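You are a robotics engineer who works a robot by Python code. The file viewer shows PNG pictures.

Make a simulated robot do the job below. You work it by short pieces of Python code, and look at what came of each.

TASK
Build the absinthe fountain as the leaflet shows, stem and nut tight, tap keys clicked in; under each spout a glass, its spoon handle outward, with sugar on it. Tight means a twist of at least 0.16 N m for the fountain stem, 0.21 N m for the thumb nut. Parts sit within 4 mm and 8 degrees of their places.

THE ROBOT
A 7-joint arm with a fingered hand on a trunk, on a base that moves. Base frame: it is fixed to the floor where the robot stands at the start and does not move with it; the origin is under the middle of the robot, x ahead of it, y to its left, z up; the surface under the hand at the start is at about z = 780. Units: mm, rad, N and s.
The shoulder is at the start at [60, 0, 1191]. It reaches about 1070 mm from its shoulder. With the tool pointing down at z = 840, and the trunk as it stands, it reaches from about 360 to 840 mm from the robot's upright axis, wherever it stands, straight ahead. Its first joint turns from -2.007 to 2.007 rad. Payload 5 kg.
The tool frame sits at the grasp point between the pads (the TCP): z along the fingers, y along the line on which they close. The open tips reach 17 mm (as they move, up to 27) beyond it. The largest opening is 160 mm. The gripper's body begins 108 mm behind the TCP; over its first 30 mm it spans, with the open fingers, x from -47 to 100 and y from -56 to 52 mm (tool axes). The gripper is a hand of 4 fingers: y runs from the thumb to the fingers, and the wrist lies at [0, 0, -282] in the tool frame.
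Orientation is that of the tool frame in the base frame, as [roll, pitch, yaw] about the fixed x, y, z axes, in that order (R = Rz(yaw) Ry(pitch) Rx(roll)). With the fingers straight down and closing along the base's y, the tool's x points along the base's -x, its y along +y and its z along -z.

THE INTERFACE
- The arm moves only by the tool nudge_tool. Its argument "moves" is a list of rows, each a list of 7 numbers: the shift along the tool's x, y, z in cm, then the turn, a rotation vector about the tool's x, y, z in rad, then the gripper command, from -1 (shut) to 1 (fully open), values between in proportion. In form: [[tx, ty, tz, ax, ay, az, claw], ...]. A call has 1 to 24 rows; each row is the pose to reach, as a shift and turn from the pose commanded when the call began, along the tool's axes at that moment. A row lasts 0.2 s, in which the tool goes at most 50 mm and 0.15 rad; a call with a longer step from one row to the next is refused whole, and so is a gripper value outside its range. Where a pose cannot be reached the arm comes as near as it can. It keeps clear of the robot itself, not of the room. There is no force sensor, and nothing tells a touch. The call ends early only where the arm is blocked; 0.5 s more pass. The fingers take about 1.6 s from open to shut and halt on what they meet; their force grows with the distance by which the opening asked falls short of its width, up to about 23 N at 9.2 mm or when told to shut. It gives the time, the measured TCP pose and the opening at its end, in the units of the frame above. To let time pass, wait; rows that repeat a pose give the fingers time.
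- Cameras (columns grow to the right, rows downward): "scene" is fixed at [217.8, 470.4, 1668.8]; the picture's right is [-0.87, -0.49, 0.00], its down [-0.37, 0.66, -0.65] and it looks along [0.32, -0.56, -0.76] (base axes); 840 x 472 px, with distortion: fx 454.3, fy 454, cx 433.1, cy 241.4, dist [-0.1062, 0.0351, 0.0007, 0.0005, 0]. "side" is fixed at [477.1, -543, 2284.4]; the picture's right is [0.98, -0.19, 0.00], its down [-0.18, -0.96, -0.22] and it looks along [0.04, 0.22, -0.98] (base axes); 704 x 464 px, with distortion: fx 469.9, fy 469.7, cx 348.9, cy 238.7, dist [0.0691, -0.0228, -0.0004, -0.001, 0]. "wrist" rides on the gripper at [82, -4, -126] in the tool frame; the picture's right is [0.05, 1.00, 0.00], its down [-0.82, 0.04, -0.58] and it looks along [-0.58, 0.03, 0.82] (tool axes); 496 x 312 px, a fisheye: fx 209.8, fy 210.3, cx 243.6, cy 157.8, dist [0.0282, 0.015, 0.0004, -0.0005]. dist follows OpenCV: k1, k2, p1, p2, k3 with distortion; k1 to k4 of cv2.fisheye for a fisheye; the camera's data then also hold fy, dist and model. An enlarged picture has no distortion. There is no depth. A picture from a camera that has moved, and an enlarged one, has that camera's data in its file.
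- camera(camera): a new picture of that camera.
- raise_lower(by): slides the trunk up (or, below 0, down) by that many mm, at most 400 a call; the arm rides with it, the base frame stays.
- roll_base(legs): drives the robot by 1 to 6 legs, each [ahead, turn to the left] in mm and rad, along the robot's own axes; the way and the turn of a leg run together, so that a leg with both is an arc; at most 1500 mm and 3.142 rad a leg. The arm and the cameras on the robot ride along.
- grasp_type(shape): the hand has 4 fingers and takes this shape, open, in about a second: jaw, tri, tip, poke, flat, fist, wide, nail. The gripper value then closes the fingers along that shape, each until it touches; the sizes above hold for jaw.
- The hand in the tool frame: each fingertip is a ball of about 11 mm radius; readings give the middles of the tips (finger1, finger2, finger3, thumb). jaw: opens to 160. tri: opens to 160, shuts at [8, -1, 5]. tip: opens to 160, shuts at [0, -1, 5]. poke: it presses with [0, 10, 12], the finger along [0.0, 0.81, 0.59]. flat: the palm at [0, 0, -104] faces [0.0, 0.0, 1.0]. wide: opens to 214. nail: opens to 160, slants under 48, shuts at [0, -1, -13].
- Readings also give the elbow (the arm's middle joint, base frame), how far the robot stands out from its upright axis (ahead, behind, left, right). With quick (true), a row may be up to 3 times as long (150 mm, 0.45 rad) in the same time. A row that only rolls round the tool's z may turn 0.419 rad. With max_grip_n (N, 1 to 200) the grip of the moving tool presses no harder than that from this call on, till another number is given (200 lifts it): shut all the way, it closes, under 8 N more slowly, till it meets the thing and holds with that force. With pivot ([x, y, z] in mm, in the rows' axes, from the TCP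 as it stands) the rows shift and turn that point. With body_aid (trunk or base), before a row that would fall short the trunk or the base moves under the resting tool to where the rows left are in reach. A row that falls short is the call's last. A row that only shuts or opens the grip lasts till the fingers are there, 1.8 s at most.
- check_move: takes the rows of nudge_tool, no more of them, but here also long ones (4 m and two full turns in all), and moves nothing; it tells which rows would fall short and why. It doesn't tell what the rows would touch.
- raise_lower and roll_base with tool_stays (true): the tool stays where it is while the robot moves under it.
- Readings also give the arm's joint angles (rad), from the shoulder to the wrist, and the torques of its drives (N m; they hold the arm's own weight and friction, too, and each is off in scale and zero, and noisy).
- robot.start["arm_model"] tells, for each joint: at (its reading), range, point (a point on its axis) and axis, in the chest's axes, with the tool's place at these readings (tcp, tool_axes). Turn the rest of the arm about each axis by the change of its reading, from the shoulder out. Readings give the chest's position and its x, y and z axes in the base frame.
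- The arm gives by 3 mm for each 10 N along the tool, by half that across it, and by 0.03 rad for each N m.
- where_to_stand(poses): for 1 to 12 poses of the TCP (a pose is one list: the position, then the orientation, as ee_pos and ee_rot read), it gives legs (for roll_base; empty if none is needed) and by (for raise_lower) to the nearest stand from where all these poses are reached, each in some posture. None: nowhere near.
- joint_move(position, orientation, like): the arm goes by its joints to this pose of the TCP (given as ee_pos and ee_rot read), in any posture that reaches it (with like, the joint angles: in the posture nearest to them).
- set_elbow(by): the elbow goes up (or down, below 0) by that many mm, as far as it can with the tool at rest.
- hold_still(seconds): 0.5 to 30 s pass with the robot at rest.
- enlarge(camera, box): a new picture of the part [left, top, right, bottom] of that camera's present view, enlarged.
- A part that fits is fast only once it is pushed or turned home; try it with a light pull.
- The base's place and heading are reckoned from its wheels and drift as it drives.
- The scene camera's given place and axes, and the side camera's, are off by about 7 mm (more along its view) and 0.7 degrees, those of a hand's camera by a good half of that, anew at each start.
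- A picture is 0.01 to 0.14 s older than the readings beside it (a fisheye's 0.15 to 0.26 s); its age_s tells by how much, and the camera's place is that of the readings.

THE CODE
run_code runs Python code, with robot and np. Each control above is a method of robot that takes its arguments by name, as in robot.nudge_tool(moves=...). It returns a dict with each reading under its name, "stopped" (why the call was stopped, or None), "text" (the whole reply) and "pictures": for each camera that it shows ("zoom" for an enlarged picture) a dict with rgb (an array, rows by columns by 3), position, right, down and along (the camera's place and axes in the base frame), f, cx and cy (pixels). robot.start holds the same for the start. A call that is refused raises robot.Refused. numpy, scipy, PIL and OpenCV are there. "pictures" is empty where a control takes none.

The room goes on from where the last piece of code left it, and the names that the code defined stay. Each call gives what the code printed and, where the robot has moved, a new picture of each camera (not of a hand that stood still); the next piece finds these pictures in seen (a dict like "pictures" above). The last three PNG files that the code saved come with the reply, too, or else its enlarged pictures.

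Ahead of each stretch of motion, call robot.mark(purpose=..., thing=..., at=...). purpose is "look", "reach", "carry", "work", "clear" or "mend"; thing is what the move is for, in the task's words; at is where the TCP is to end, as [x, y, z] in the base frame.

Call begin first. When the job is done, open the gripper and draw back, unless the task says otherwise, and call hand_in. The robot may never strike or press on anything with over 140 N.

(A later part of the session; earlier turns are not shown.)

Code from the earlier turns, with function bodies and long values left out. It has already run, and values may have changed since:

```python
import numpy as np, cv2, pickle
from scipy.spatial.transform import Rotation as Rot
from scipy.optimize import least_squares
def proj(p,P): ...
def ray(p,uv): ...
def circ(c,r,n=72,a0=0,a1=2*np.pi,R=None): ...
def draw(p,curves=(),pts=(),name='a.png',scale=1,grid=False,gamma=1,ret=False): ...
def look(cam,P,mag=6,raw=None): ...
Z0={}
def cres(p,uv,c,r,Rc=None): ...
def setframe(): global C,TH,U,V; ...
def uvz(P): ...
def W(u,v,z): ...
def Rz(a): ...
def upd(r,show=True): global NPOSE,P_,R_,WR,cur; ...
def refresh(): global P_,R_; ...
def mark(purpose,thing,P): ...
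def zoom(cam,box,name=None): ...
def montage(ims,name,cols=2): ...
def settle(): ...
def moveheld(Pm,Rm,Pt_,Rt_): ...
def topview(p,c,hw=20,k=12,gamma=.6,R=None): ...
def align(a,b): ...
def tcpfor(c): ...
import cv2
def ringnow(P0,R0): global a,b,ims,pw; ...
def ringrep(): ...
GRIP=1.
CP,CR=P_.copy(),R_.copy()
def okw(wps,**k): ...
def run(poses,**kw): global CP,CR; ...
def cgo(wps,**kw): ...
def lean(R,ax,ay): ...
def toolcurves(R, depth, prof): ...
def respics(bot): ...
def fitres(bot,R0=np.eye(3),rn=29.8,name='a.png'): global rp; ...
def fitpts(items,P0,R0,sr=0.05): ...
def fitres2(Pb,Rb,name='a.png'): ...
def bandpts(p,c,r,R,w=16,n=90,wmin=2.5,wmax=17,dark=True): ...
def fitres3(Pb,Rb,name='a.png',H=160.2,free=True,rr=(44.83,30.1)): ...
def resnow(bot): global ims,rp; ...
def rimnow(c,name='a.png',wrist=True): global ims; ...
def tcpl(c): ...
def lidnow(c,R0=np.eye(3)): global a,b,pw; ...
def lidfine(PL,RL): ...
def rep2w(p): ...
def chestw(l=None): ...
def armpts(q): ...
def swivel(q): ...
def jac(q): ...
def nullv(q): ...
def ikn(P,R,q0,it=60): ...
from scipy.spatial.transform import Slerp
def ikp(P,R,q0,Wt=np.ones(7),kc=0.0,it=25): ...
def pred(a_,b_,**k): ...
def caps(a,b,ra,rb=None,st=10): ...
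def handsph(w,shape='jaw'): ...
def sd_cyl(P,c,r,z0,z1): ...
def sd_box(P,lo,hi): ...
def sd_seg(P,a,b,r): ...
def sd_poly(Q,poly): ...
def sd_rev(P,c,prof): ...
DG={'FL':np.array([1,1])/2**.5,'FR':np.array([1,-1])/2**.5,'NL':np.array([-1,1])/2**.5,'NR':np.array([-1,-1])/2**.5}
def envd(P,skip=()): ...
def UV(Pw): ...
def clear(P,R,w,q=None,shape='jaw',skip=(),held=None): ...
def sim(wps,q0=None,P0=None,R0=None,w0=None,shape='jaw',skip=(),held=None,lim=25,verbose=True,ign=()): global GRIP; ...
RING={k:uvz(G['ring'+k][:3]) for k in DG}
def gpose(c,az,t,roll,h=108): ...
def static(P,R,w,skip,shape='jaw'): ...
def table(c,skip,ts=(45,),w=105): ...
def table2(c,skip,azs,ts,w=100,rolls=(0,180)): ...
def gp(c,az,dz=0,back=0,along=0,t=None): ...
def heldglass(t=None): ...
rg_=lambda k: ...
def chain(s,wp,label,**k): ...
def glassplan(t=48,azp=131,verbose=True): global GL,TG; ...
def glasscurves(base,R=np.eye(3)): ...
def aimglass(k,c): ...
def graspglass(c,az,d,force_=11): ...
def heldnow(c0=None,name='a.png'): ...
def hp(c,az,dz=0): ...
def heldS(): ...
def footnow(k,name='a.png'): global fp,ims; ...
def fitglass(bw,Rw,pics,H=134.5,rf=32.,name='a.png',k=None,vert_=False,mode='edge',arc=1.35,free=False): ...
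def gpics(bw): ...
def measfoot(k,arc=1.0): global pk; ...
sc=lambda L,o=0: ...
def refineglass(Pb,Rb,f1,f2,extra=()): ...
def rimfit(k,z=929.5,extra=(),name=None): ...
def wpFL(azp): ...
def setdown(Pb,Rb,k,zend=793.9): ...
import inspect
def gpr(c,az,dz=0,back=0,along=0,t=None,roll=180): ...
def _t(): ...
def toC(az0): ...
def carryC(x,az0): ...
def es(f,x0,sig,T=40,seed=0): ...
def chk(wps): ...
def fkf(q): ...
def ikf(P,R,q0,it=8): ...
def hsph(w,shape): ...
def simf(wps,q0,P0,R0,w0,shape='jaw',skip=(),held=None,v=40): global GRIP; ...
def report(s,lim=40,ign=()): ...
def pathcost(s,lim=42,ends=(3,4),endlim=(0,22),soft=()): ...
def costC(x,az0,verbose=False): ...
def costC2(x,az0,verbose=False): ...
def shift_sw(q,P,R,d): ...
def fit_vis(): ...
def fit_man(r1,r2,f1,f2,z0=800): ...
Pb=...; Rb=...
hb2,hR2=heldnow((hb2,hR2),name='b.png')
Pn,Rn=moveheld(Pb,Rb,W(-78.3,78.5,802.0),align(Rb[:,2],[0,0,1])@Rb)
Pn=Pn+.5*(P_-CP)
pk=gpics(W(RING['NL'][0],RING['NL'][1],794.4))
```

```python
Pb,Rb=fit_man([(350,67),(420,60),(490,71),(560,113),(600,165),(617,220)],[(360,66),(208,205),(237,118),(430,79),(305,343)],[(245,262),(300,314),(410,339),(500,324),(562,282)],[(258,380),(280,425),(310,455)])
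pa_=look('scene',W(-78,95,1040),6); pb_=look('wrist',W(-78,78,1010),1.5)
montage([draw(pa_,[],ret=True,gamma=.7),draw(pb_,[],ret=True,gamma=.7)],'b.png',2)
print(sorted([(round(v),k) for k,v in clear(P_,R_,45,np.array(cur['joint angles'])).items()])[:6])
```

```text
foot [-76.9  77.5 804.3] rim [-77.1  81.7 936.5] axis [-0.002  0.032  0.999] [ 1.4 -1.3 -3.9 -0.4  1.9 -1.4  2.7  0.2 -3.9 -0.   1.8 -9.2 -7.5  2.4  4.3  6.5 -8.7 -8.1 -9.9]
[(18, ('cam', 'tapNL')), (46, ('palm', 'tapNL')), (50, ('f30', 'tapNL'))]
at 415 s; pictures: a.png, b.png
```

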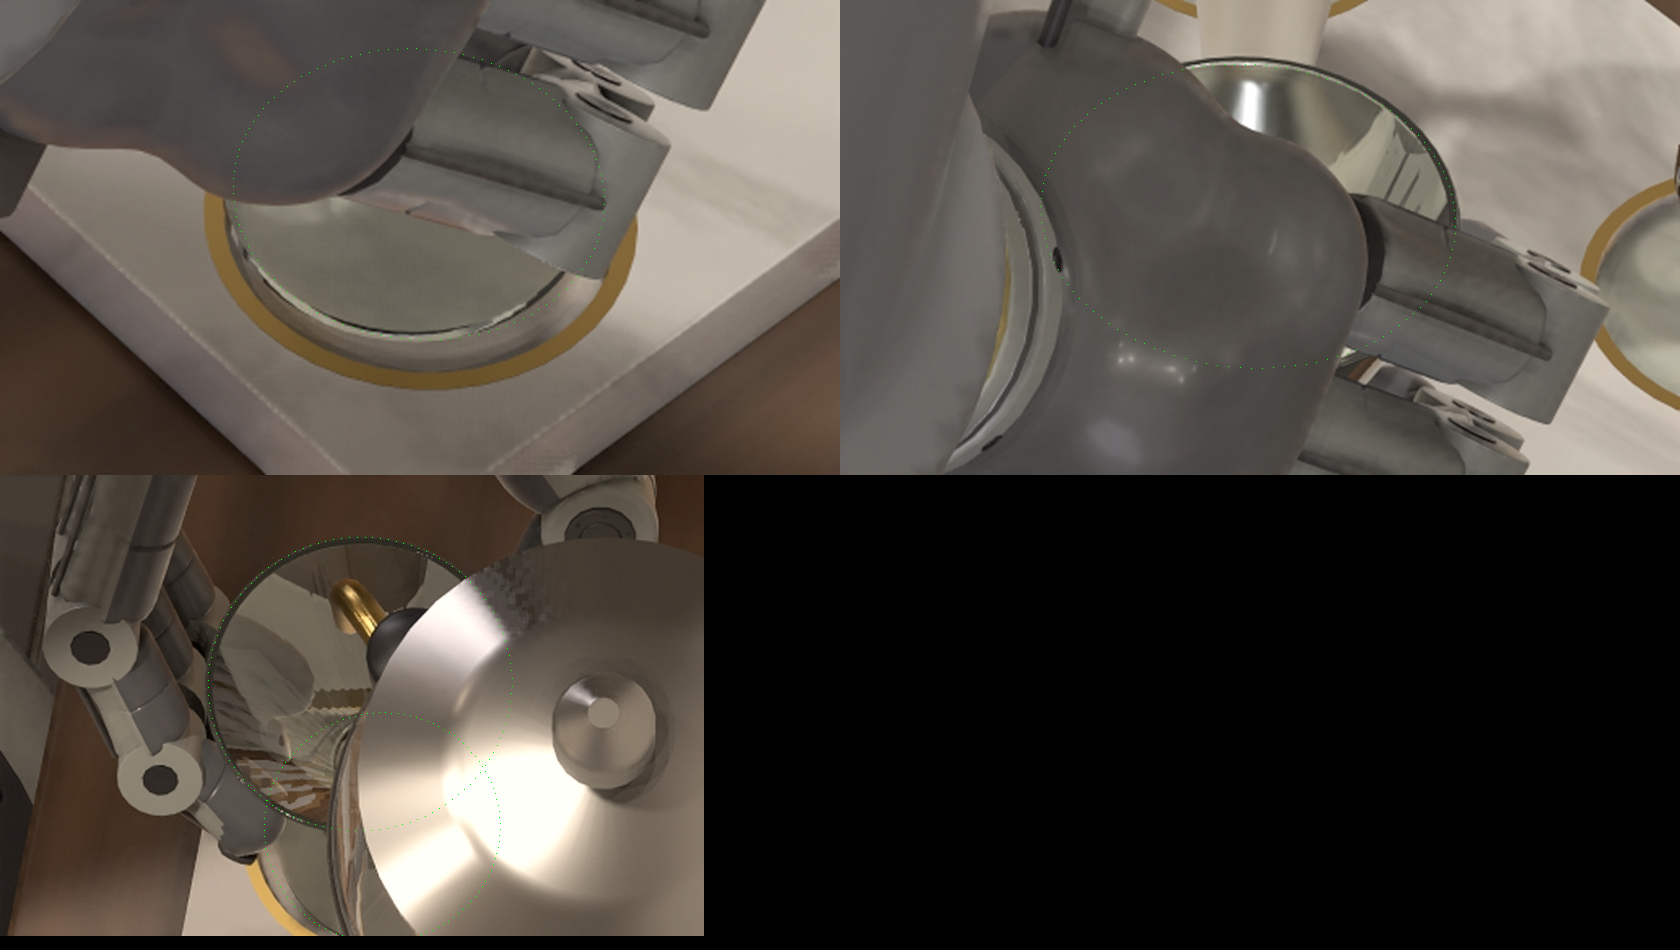

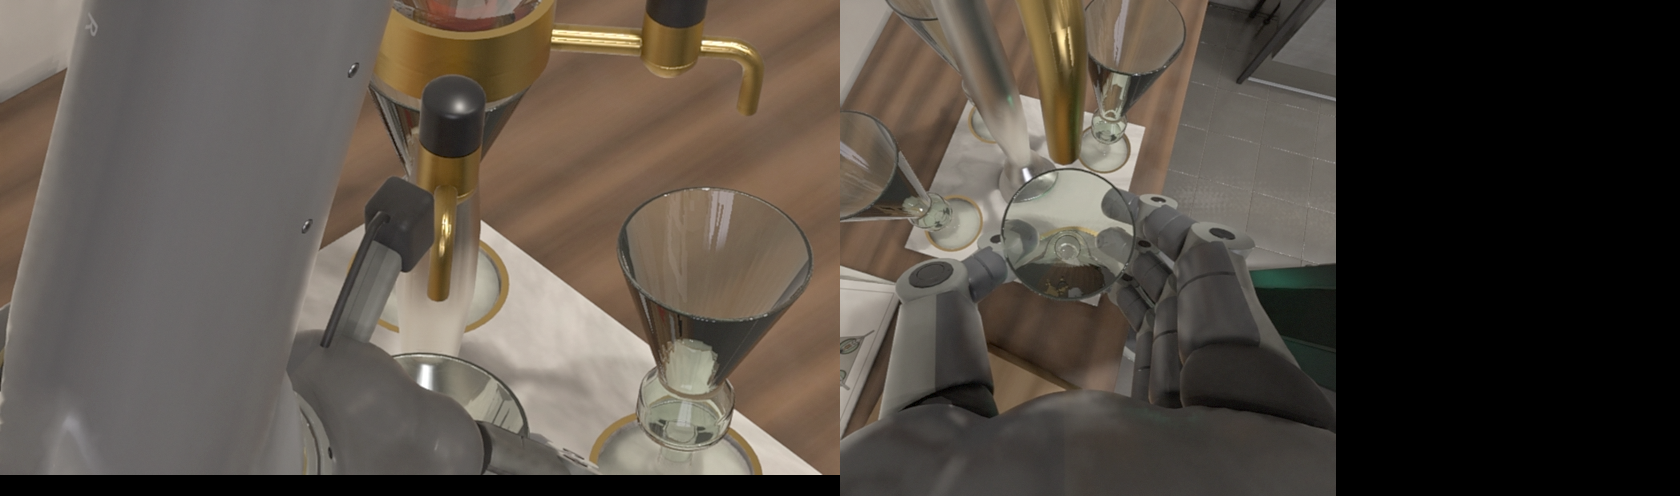

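```python
Pb,Rb=fit_man([(350,67),(420,60),(490,71),(560,113),(600,165),(617,220)],[(360,66),(208,205),(237,118),(430,79),(305,343)],[(245,262),(300,314),(410,339),(500,324),(562,282)],[])
from PIL import Image
Image.fromarray(pk['foot']['rgb'][150:420,180:660]).resize((1440,810),Image.BICUBIC).save('b.png')
pz=look('side',W(-78.3,78.3,800),16); Image.fromarray(draw(pz,[circ(Pb+Rb[:,2]*2.4,32.2,120)],ret=True,gamma=.8,scale=2)).save('c.png')
```

```text
foot [-75.8  79.3 804.7] rim [-77.4  81.7 937. ] axis [-0.012  0.018  1.   ] [ 2.7 -0.4 -3.6 -0.3  2.2 -0.4  3.7  1.1 -2.8  0.6  2.4 -0.4 -2.4  2.6  0.5 -1.4]
at 415 s; pictures: a.png, b.png, c.png
```

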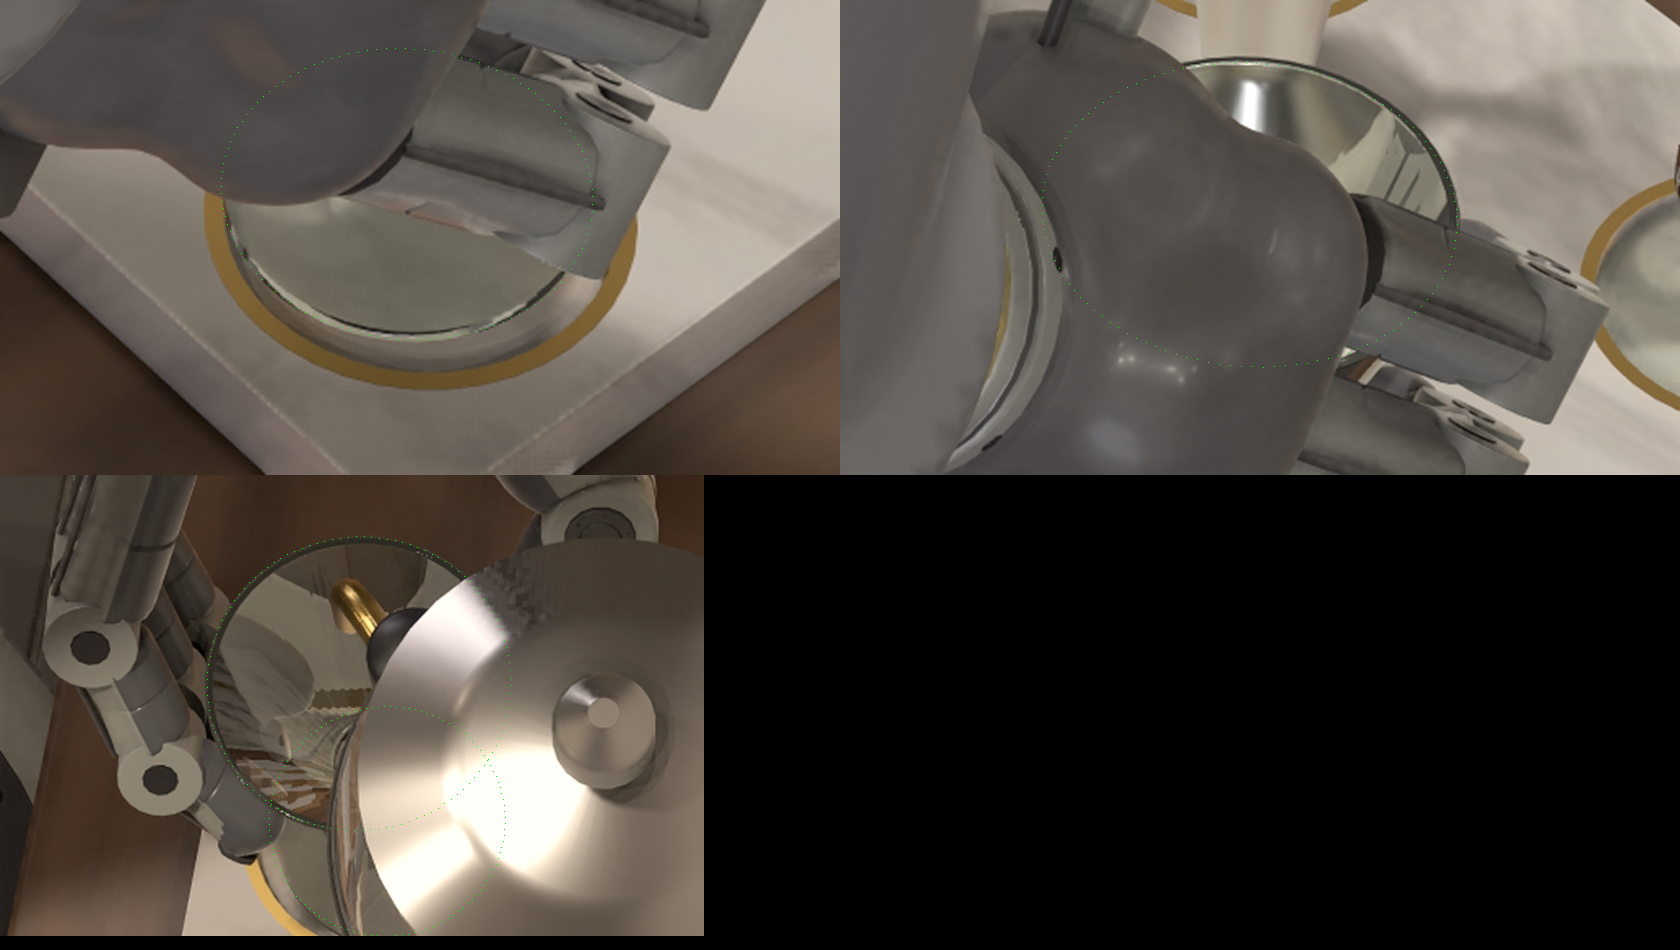

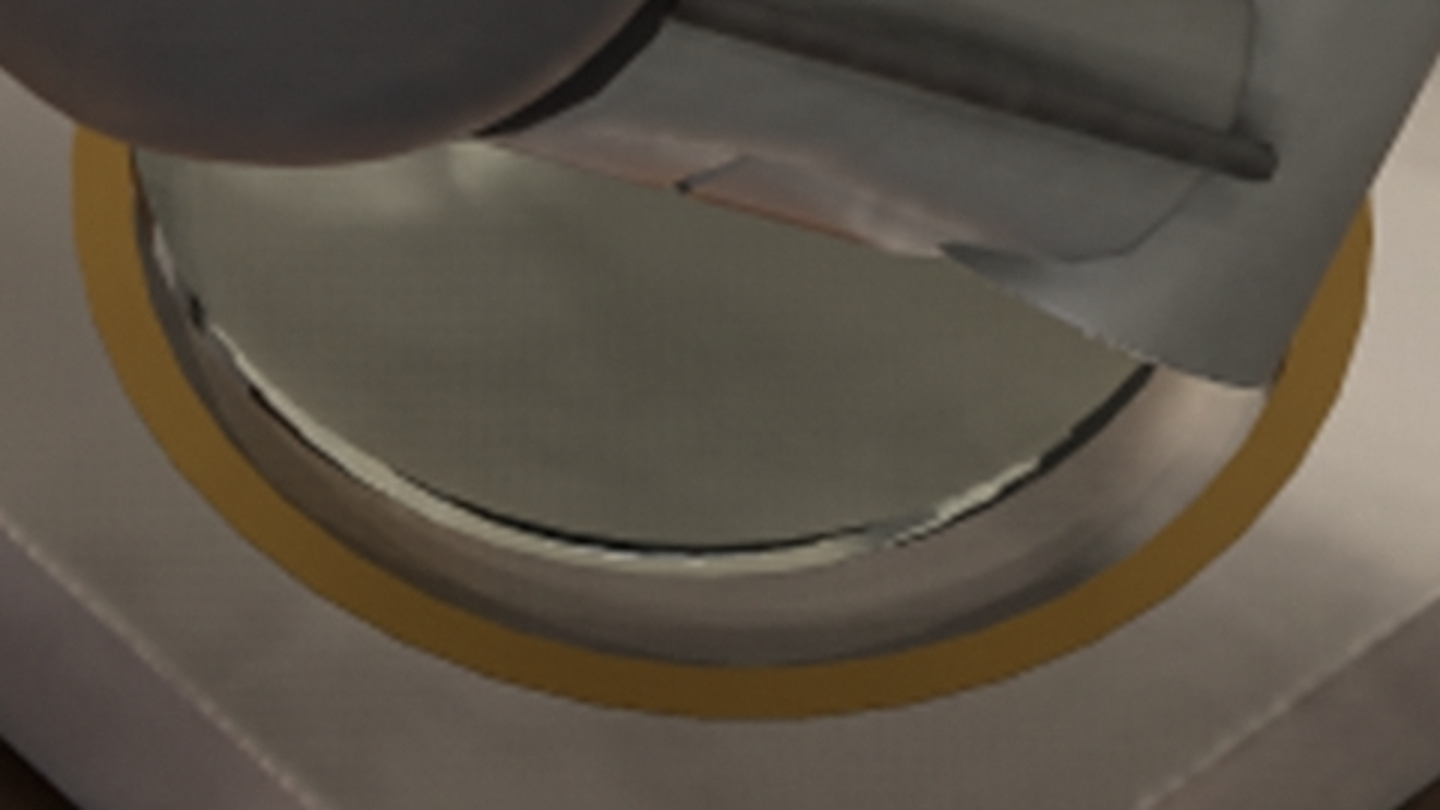

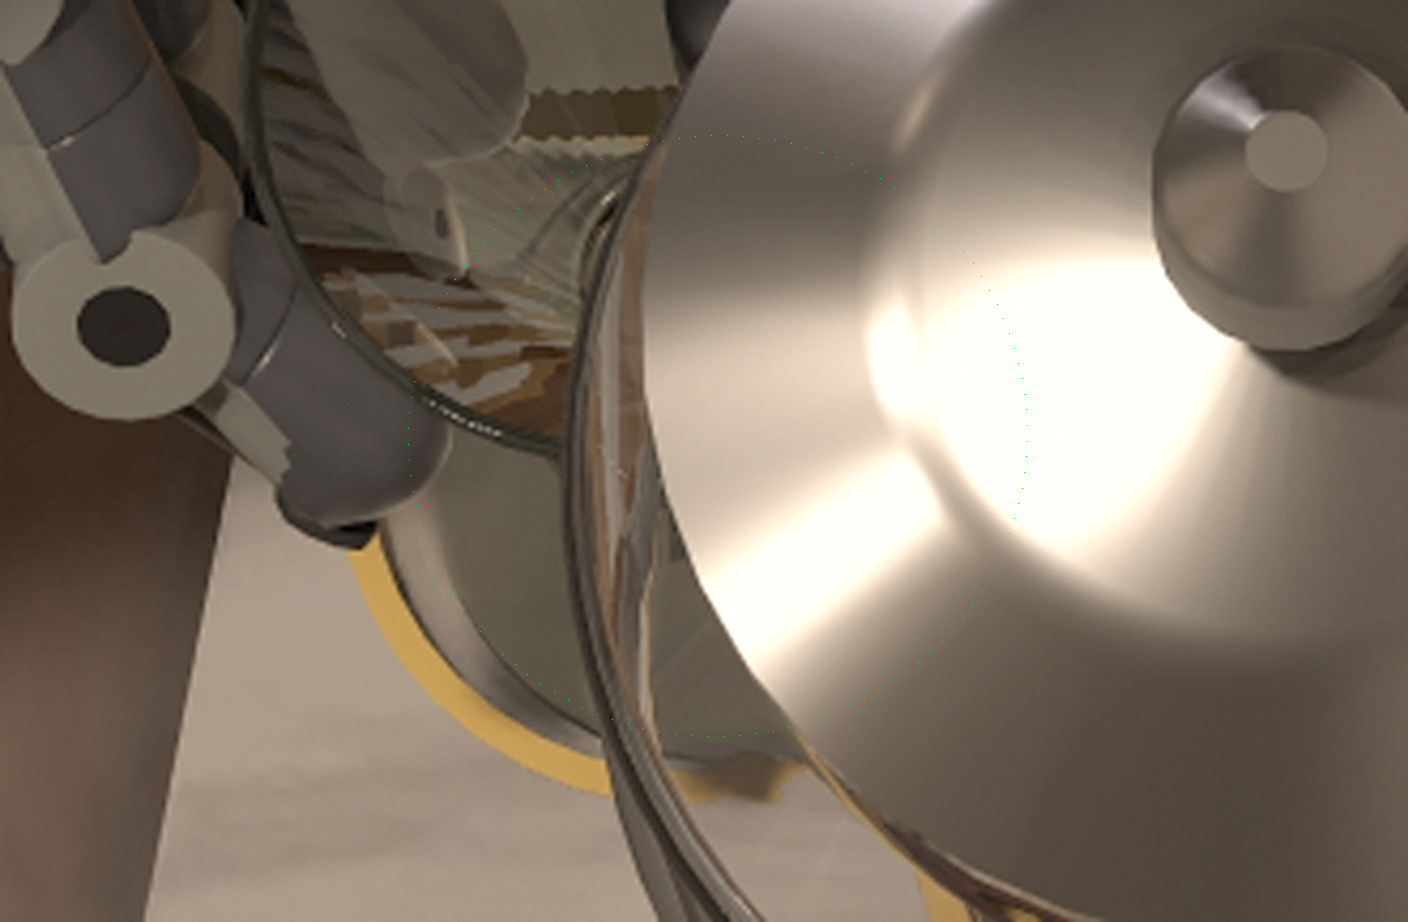

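```python
hbx=R_.T@(Pb-P_); footnow=lambda:uvz(P_+R_@hbx)
d_=W(-78.3,78.4,800.5)-Pb
run([(CP+d_*[1,1,0]+[0,0,-.5],CR,GRIP),(CP+d_,CR,GRIP)],alpha=0); settle(); f_=footnow(); print('foot',f_.round(1))
if np.hypot(f_[0]+78.3,f_[1]-78.4)<1.3:
    d_=W(-78.3,78.4,793.9)-W(*f_); d_[:2]*=.6
    run([(CP+d_*[1,1,.35],CR,GRIP),(CP+d_*[1,1,.7],CR,GRIP),(CP+d_,CR,GRIP)],alpha=0); settle(); print('foot',footnow().round(1))
bw=W(RING['NL'][0],RING['NL'][1],794.4); pk=gpics(bw)
montage([draw(q,[circ(bw+[0,0,2.4],32.2,90),circ(bw+[0,0,135],38,90)],ret=True,gamma=.8) for q in [pk['foot']]+pk['rim']],'b.png',2)
```

```text
t 416.3 stop None uvz [-79.3  79.  899.1] ori z=[ 0.208 -0.662 -0.72 ] ydir=-165.3 yz=-0.047 w 42.2 
  q [-0.813, 0.66, 0.311, 2.313, 2.374, -1.197, 1.848] tau [-1.97, -19.38, -1.01, -4.62, -0.54, -1.7, -0.09]
  cmd [-81.2  77.5 899.3] err [ 1.9  1.5 -0.2] [ 0.004  0.    -0.002] rows 2 tips [0.6, 32.0, 6.1] [-0.6, -34.4, 4.3]
foot [-77.8  75.7 800.6]
at 417 s; pictures: scene, wrist, side, b.png
```

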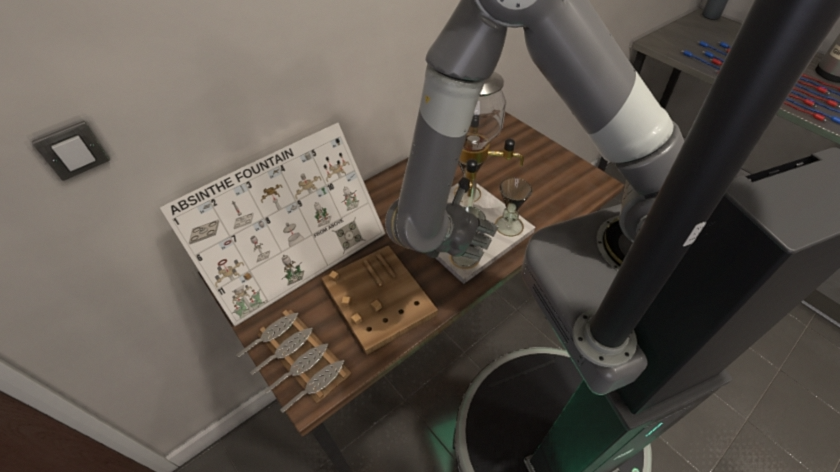

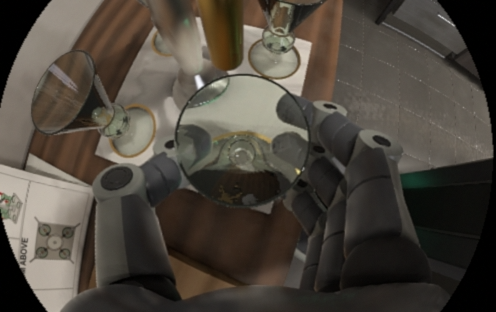

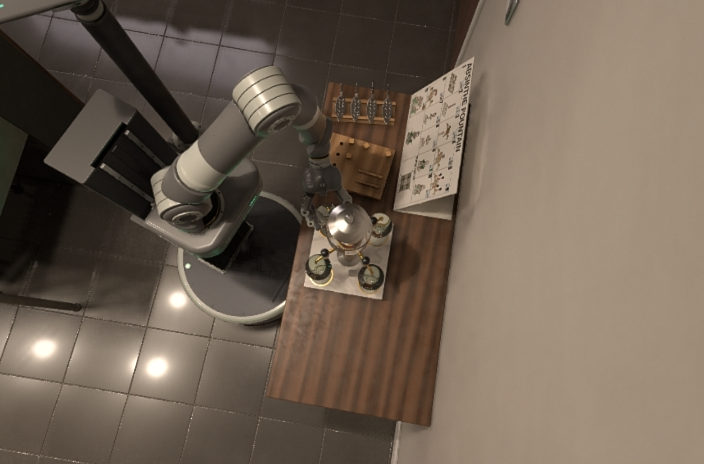

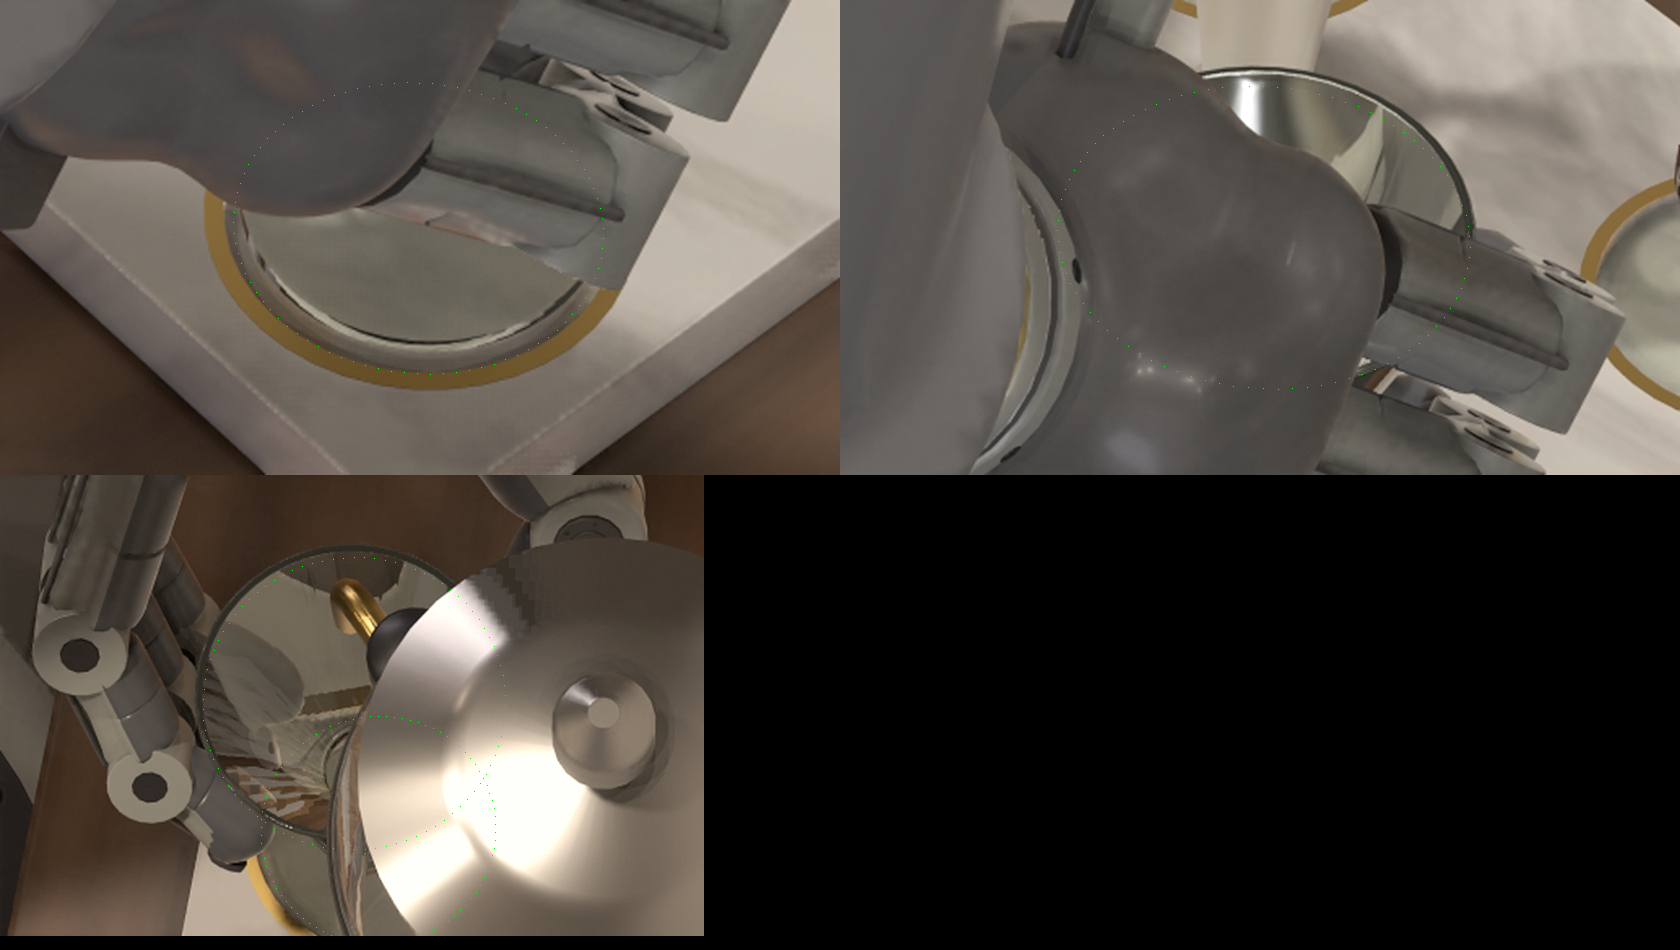

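```python
d_=W(-78.3,78.4,799.9)-W(*footnow())
run([(CP+d_*[.85,.85,0],CR,GRIP),(CP+d_*[.85,.85,1],CR,GRIP)],alpha=0); settle(); f_=footnow(); print('foot',f_.round(1))
if np.hypot(f_[0]+78.3,f_[1]-78.4)<1.3:
    d_=W(-78.3,78.4,793.9)-W(*f_); d_[:2]*=.5
    run([(CP+d_*[1,1,.45],CR,GRIP),(CP+d_*[1,1,.8],CR,GRIP),(CP+d_,CR,GRIP)],alpha=0); settle(); print('foot',footnow().round(1))
bw=W(RING['NL'][0],RING['NL'][1],794.4); pk=gpics(bw)
montage([draw(q,[circ(bw+[0,0,2.4],32.2,90),circ(bw+[0,0,135],38,90)],ret=True,gamma=.8) for q in [pk['foot']]+pk['rim']],'b.png',2)
```

```text
t 417.3 stop None uvz [-80.1  82.5 898.8] ori z=[ 0.21  -0.662 -0.719] ydir=-165.2 yz=-0.047 w 41.9 
  q [-0.82, 0.661, 0.311, 2.309, 2.379, -1.201, 1.852] tau [-1.18, -18.89, -0.78, -4.47, -0.56, -1.71, -0.12]
  cmd [-81.6  79.8 898.5] err [1.5 2.7 0.3] [ 0.003  0.    -0.   ] rows 2 tips [0.6, 32.0, 6.1] [-0.6, -34.4, 4.3]
foot [-78.7  78.7 800.3]
t 418.6 stop None uvz [-80.3  81.7 895.1] ori z=[ 0.21  -0.662 -0.719] ydir=-165.2 yz=-0.048 w 42.2 
  q [-0.824, 0.675, 0.307, 2.307, 2.368, -1.196, 1.862] tau [-2.14, -18.11, -0.39, -3.77, -0.22, -0.62, -0.11]
  cmd [-81.4  79.7 892.1] err [1.1 2.  3. ] [ 0.003 -0.001 -0.001] rows 3 tips [-0.2, 30.6, 5.6] [-0.2, -34.4, 4.6]
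foot [-79.2  78.5 796.5]
at 419 s; pictures: scene, wrist, side, b.png
```

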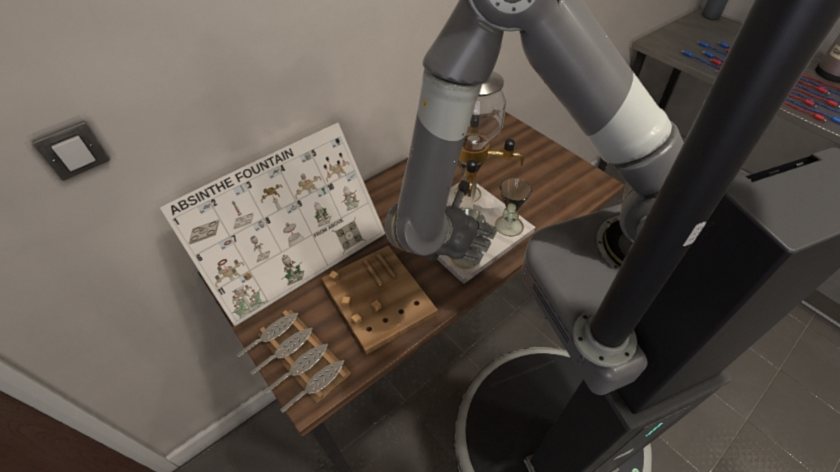

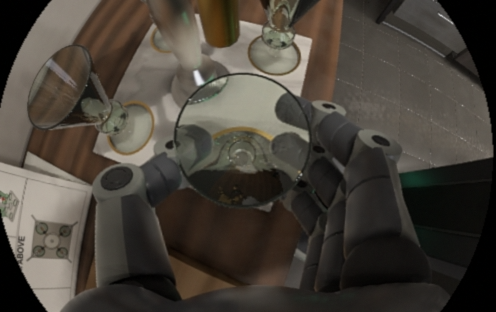

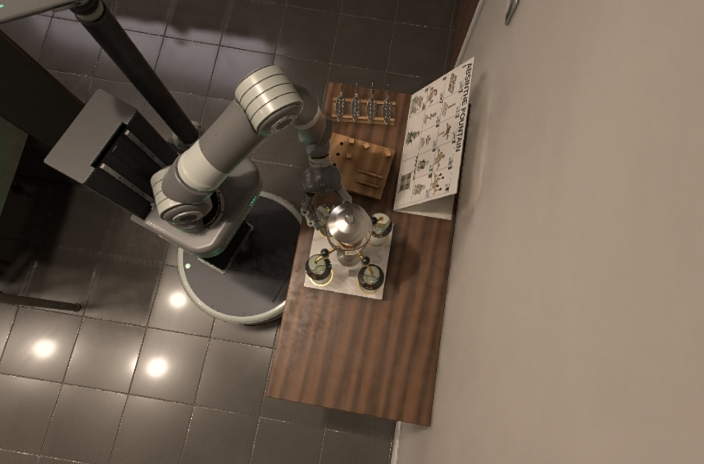

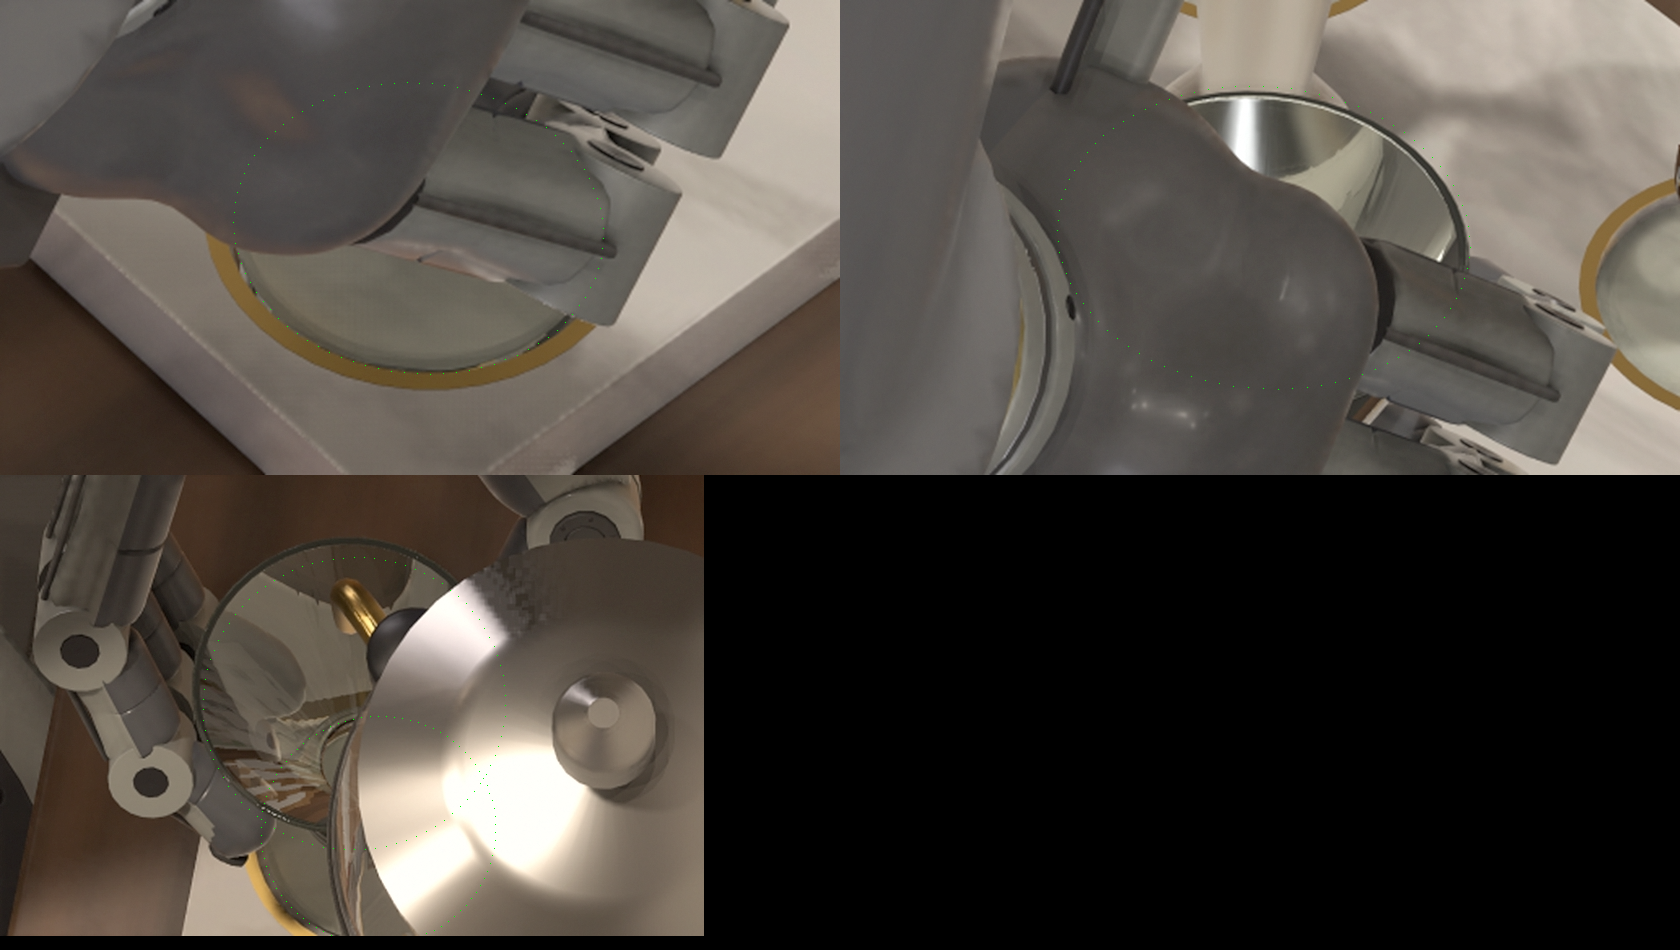

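```python
pw_=zoom('wrist',[20,205,90,280]); 
Image.fromarray(draw(pw_,[],ret=True,gamma=.8,scale=2.5)).save('a.png')
ps1=zoom('scene',[315,210,385,260]); Image.fromarray(draw(ps1,[],ret=True,gamma=.8,scale=1.8)).save('b.png')
ps2=zoom('scene',[255,245,330,295]); Image.fromarray(draw(ps2,[],ret=True,gamma=.8,scale=1.8)).save('c.png')
print(type(Z0), Z0.keys() if hasattr(Z0,'keys') else len(Z0)); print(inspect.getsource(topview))
```

```text
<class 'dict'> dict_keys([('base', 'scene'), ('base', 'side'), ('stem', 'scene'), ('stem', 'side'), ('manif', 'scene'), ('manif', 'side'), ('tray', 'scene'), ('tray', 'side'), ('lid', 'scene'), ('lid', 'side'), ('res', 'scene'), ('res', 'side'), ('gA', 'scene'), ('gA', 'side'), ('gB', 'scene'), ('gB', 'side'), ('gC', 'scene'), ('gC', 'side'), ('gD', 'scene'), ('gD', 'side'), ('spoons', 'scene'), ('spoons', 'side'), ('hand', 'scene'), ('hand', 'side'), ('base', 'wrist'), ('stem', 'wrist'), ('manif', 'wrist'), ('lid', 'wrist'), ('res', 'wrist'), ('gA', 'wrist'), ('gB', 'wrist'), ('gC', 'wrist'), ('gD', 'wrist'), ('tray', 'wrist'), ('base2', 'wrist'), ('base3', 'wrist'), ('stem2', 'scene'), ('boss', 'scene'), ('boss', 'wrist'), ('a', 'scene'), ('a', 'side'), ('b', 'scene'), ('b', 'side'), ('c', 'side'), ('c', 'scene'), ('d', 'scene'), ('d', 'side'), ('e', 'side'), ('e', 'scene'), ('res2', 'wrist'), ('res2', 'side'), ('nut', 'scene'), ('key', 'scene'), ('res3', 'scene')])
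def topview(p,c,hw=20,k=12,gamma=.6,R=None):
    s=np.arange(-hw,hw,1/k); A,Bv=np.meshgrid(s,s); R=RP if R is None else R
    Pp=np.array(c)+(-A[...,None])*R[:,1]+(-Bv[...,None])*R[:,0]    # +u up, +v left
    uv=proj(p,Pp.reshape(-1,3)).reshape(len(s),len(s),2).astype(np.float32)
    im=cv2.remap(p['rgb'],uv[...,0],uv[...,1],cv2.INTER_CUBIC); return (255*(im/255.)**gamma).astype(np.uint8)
at 419 s; pictures: a.png, b.png, c.png
```

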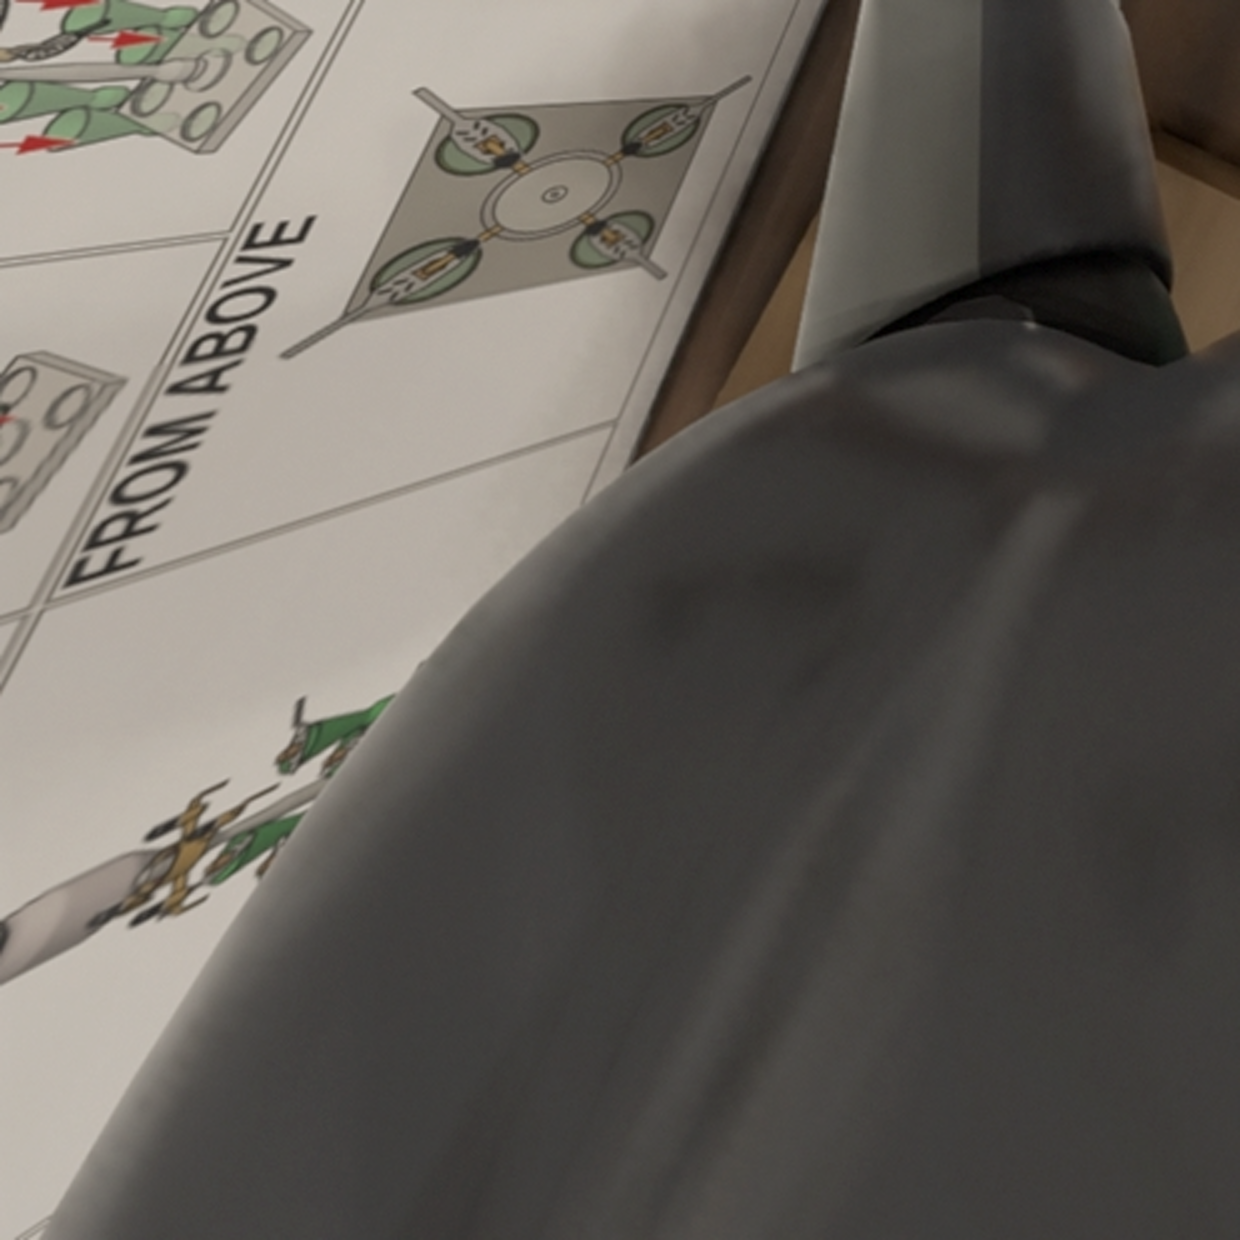

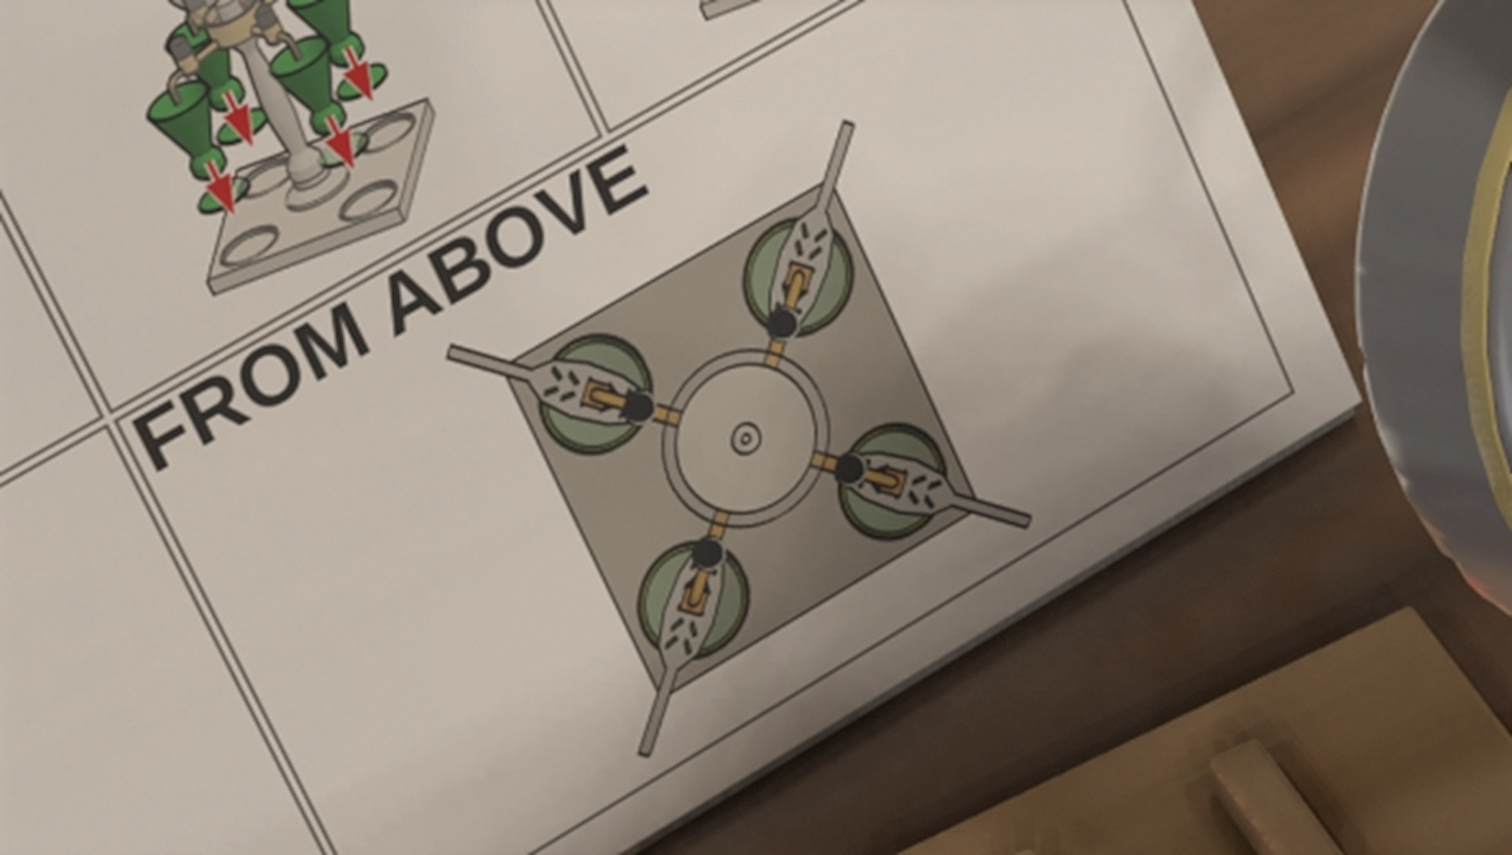

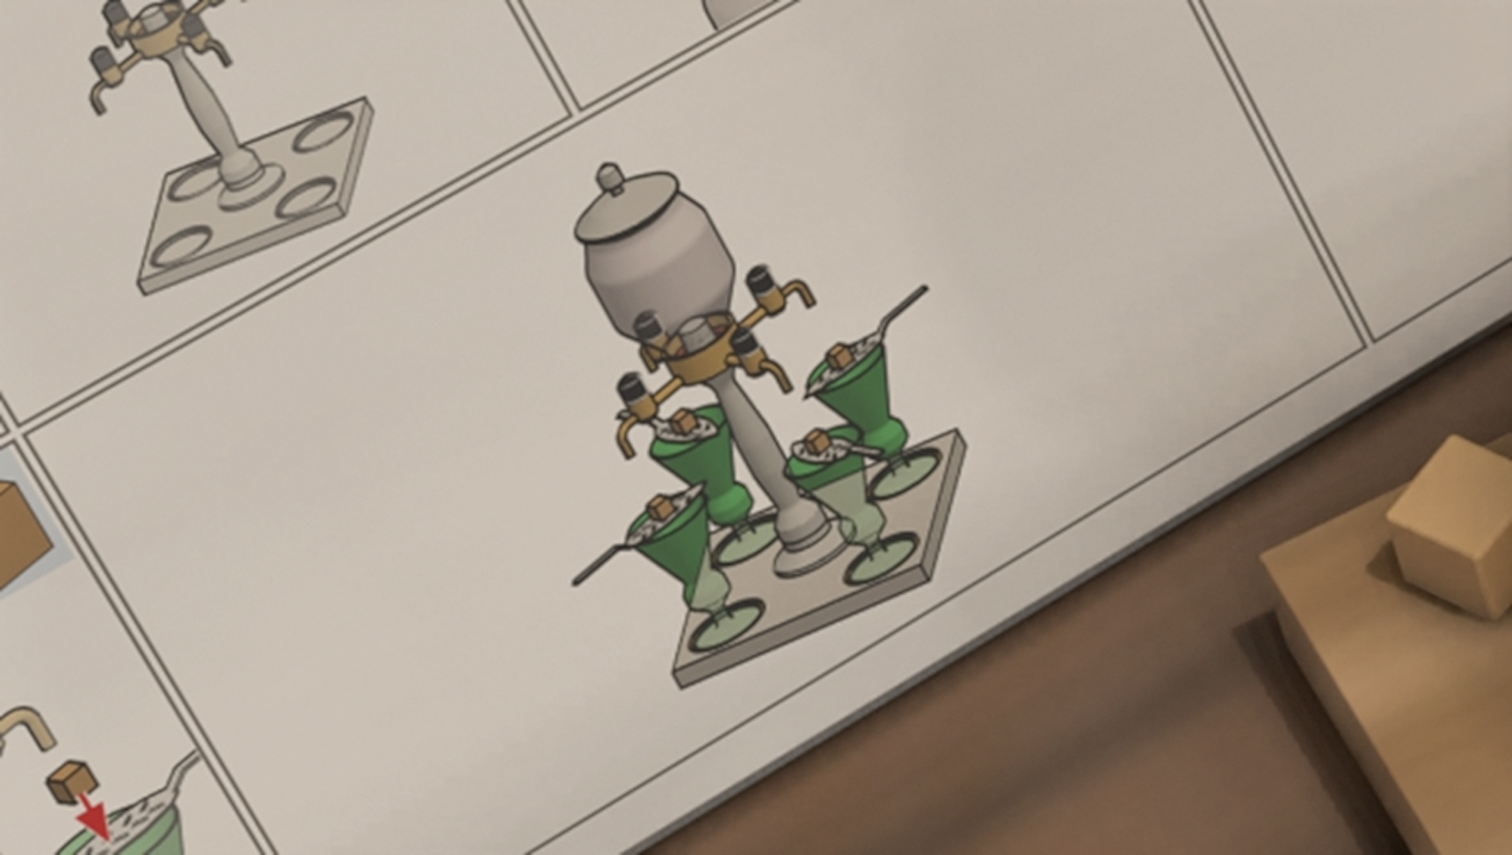

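```python
def _leaf():
    p=zoom('scene',[330,216,368,256]); img=p['rgb']; print(img.shape)
    # plinth corners, from the earlier view
    src=np.array([(508,364),(829,181),(975,514),(663,697)],float)/1.8
    X=[ray(ps1,uv) for uv in src]
    X=[x[1] if isinstance(x,tuple) else x for x in X]
    uv=np.array([proj(p,np.array(p['position'])+800*np.array(x)/np.linalg.norm(x)) for x in X]).reshape(4,2)
    k=3.; dst=(np.array([(-1,-1),(1,-1),(1,1),(-1,1)])*125+200)*k
    H=cv2.getPerspectiveTransform(src.astype(np.float32),dst.astype(np.float32))
    im=cv2.warpPerspective(ps1['rgb'],H,(1200,1200),flags=cv2.INTER_CUBIC); im=(255*(im/255.)**.8).astype(np.uint8).copy()
    for d in DG.values():
        c=(600+k*110.75*d); 
        for a in np.arange(0,6.28,.15): cv2.circle(im,tuple(np.round(c+k*38.7*np.array([np.cos(a),np.sin(a)])).astype(int)),1,(255,0,0),-1)
        for r in (60,70,160,170,180,210,220,230):
            c=600+k*r*d; n=np.array([-d[1],d[0]]); cv2.line(im,tuple(np.round(c+n*20).astype(int)),tuple(np.round(c+n*34).astype(int)),(0,0,255),1)
    Image.fromarray(im).save('a.png')
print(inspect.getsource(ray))
_leaf()
pS=look('scene',W(-35,535,798),5); pD=look('side',W(-35,535,798),7)
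Image.fromarray(np.hstack([topview(pS,W(-35,535,796),hw=110,k=4),topview(pD,W(-35,535,796),hw=110,k=4)])).save('b.png')
```

```text
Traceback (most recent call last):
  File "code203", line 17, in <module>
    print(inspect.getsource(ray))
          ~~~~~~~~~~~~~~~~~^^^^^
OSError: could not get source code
at 419 s; pictures: none, as the robot has not moved
```

```python
def _leaf():
    src=np.array([(508,364),(829,181),(975,514),(663,697)],float)/1.8
    k=3.; dst=(np.array([(-1,-1),(1,-1),(1,1),(-1,1)])*125+200)*k
    H=cv2.getPerspectiveTransform(src.astype(np.float32),dst.astype(np.float32))
    im=cv2.warpPerspective(ps1['rgb'],H,(1200,1200),flags=cv2.INTER_CUBIC); im=(255*(im/255.)**.8).astype(np.uint8).copy()
    for d in DG.values():
        c=(600+k*110.75*d); 
        for a in np.arange(0,6.28,.15): cv2.circle(im,tuple(int(x) for x in np.round(c+k*38.7*np.array([np.cos(a),np.sin(a)]))),1,(255,0,0),-1)
        for r in (60,70,160,170,180,210,220,230):
            c=600+k*r*d; n=np.array([-d[1],d[0]]); cv2.line(im,tuple(int(x) for x in np.round(c+n*20)),tuple(int(x) for x in np.round(c+n*34)),(0,0,255),1)
    Image.fromarray(im).save('a.png')
_leaf()
pS=look('scene',W(-35,535,798),5); pD=look('side',W(-35,535,798),7)
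Image.fromarray(np.hstack([topview(pS,W(-35,535,796),hw=110,k=4),topview(pD,W(-35,535,796),hw=110,k=4)])).save('b.png')
Image.fromarray(draw(pS,[],ret=True,gamma=.8,scale=2)).save('c.png')
```

```text
at 419 s; pictures: a.png, b.png, c.png
```

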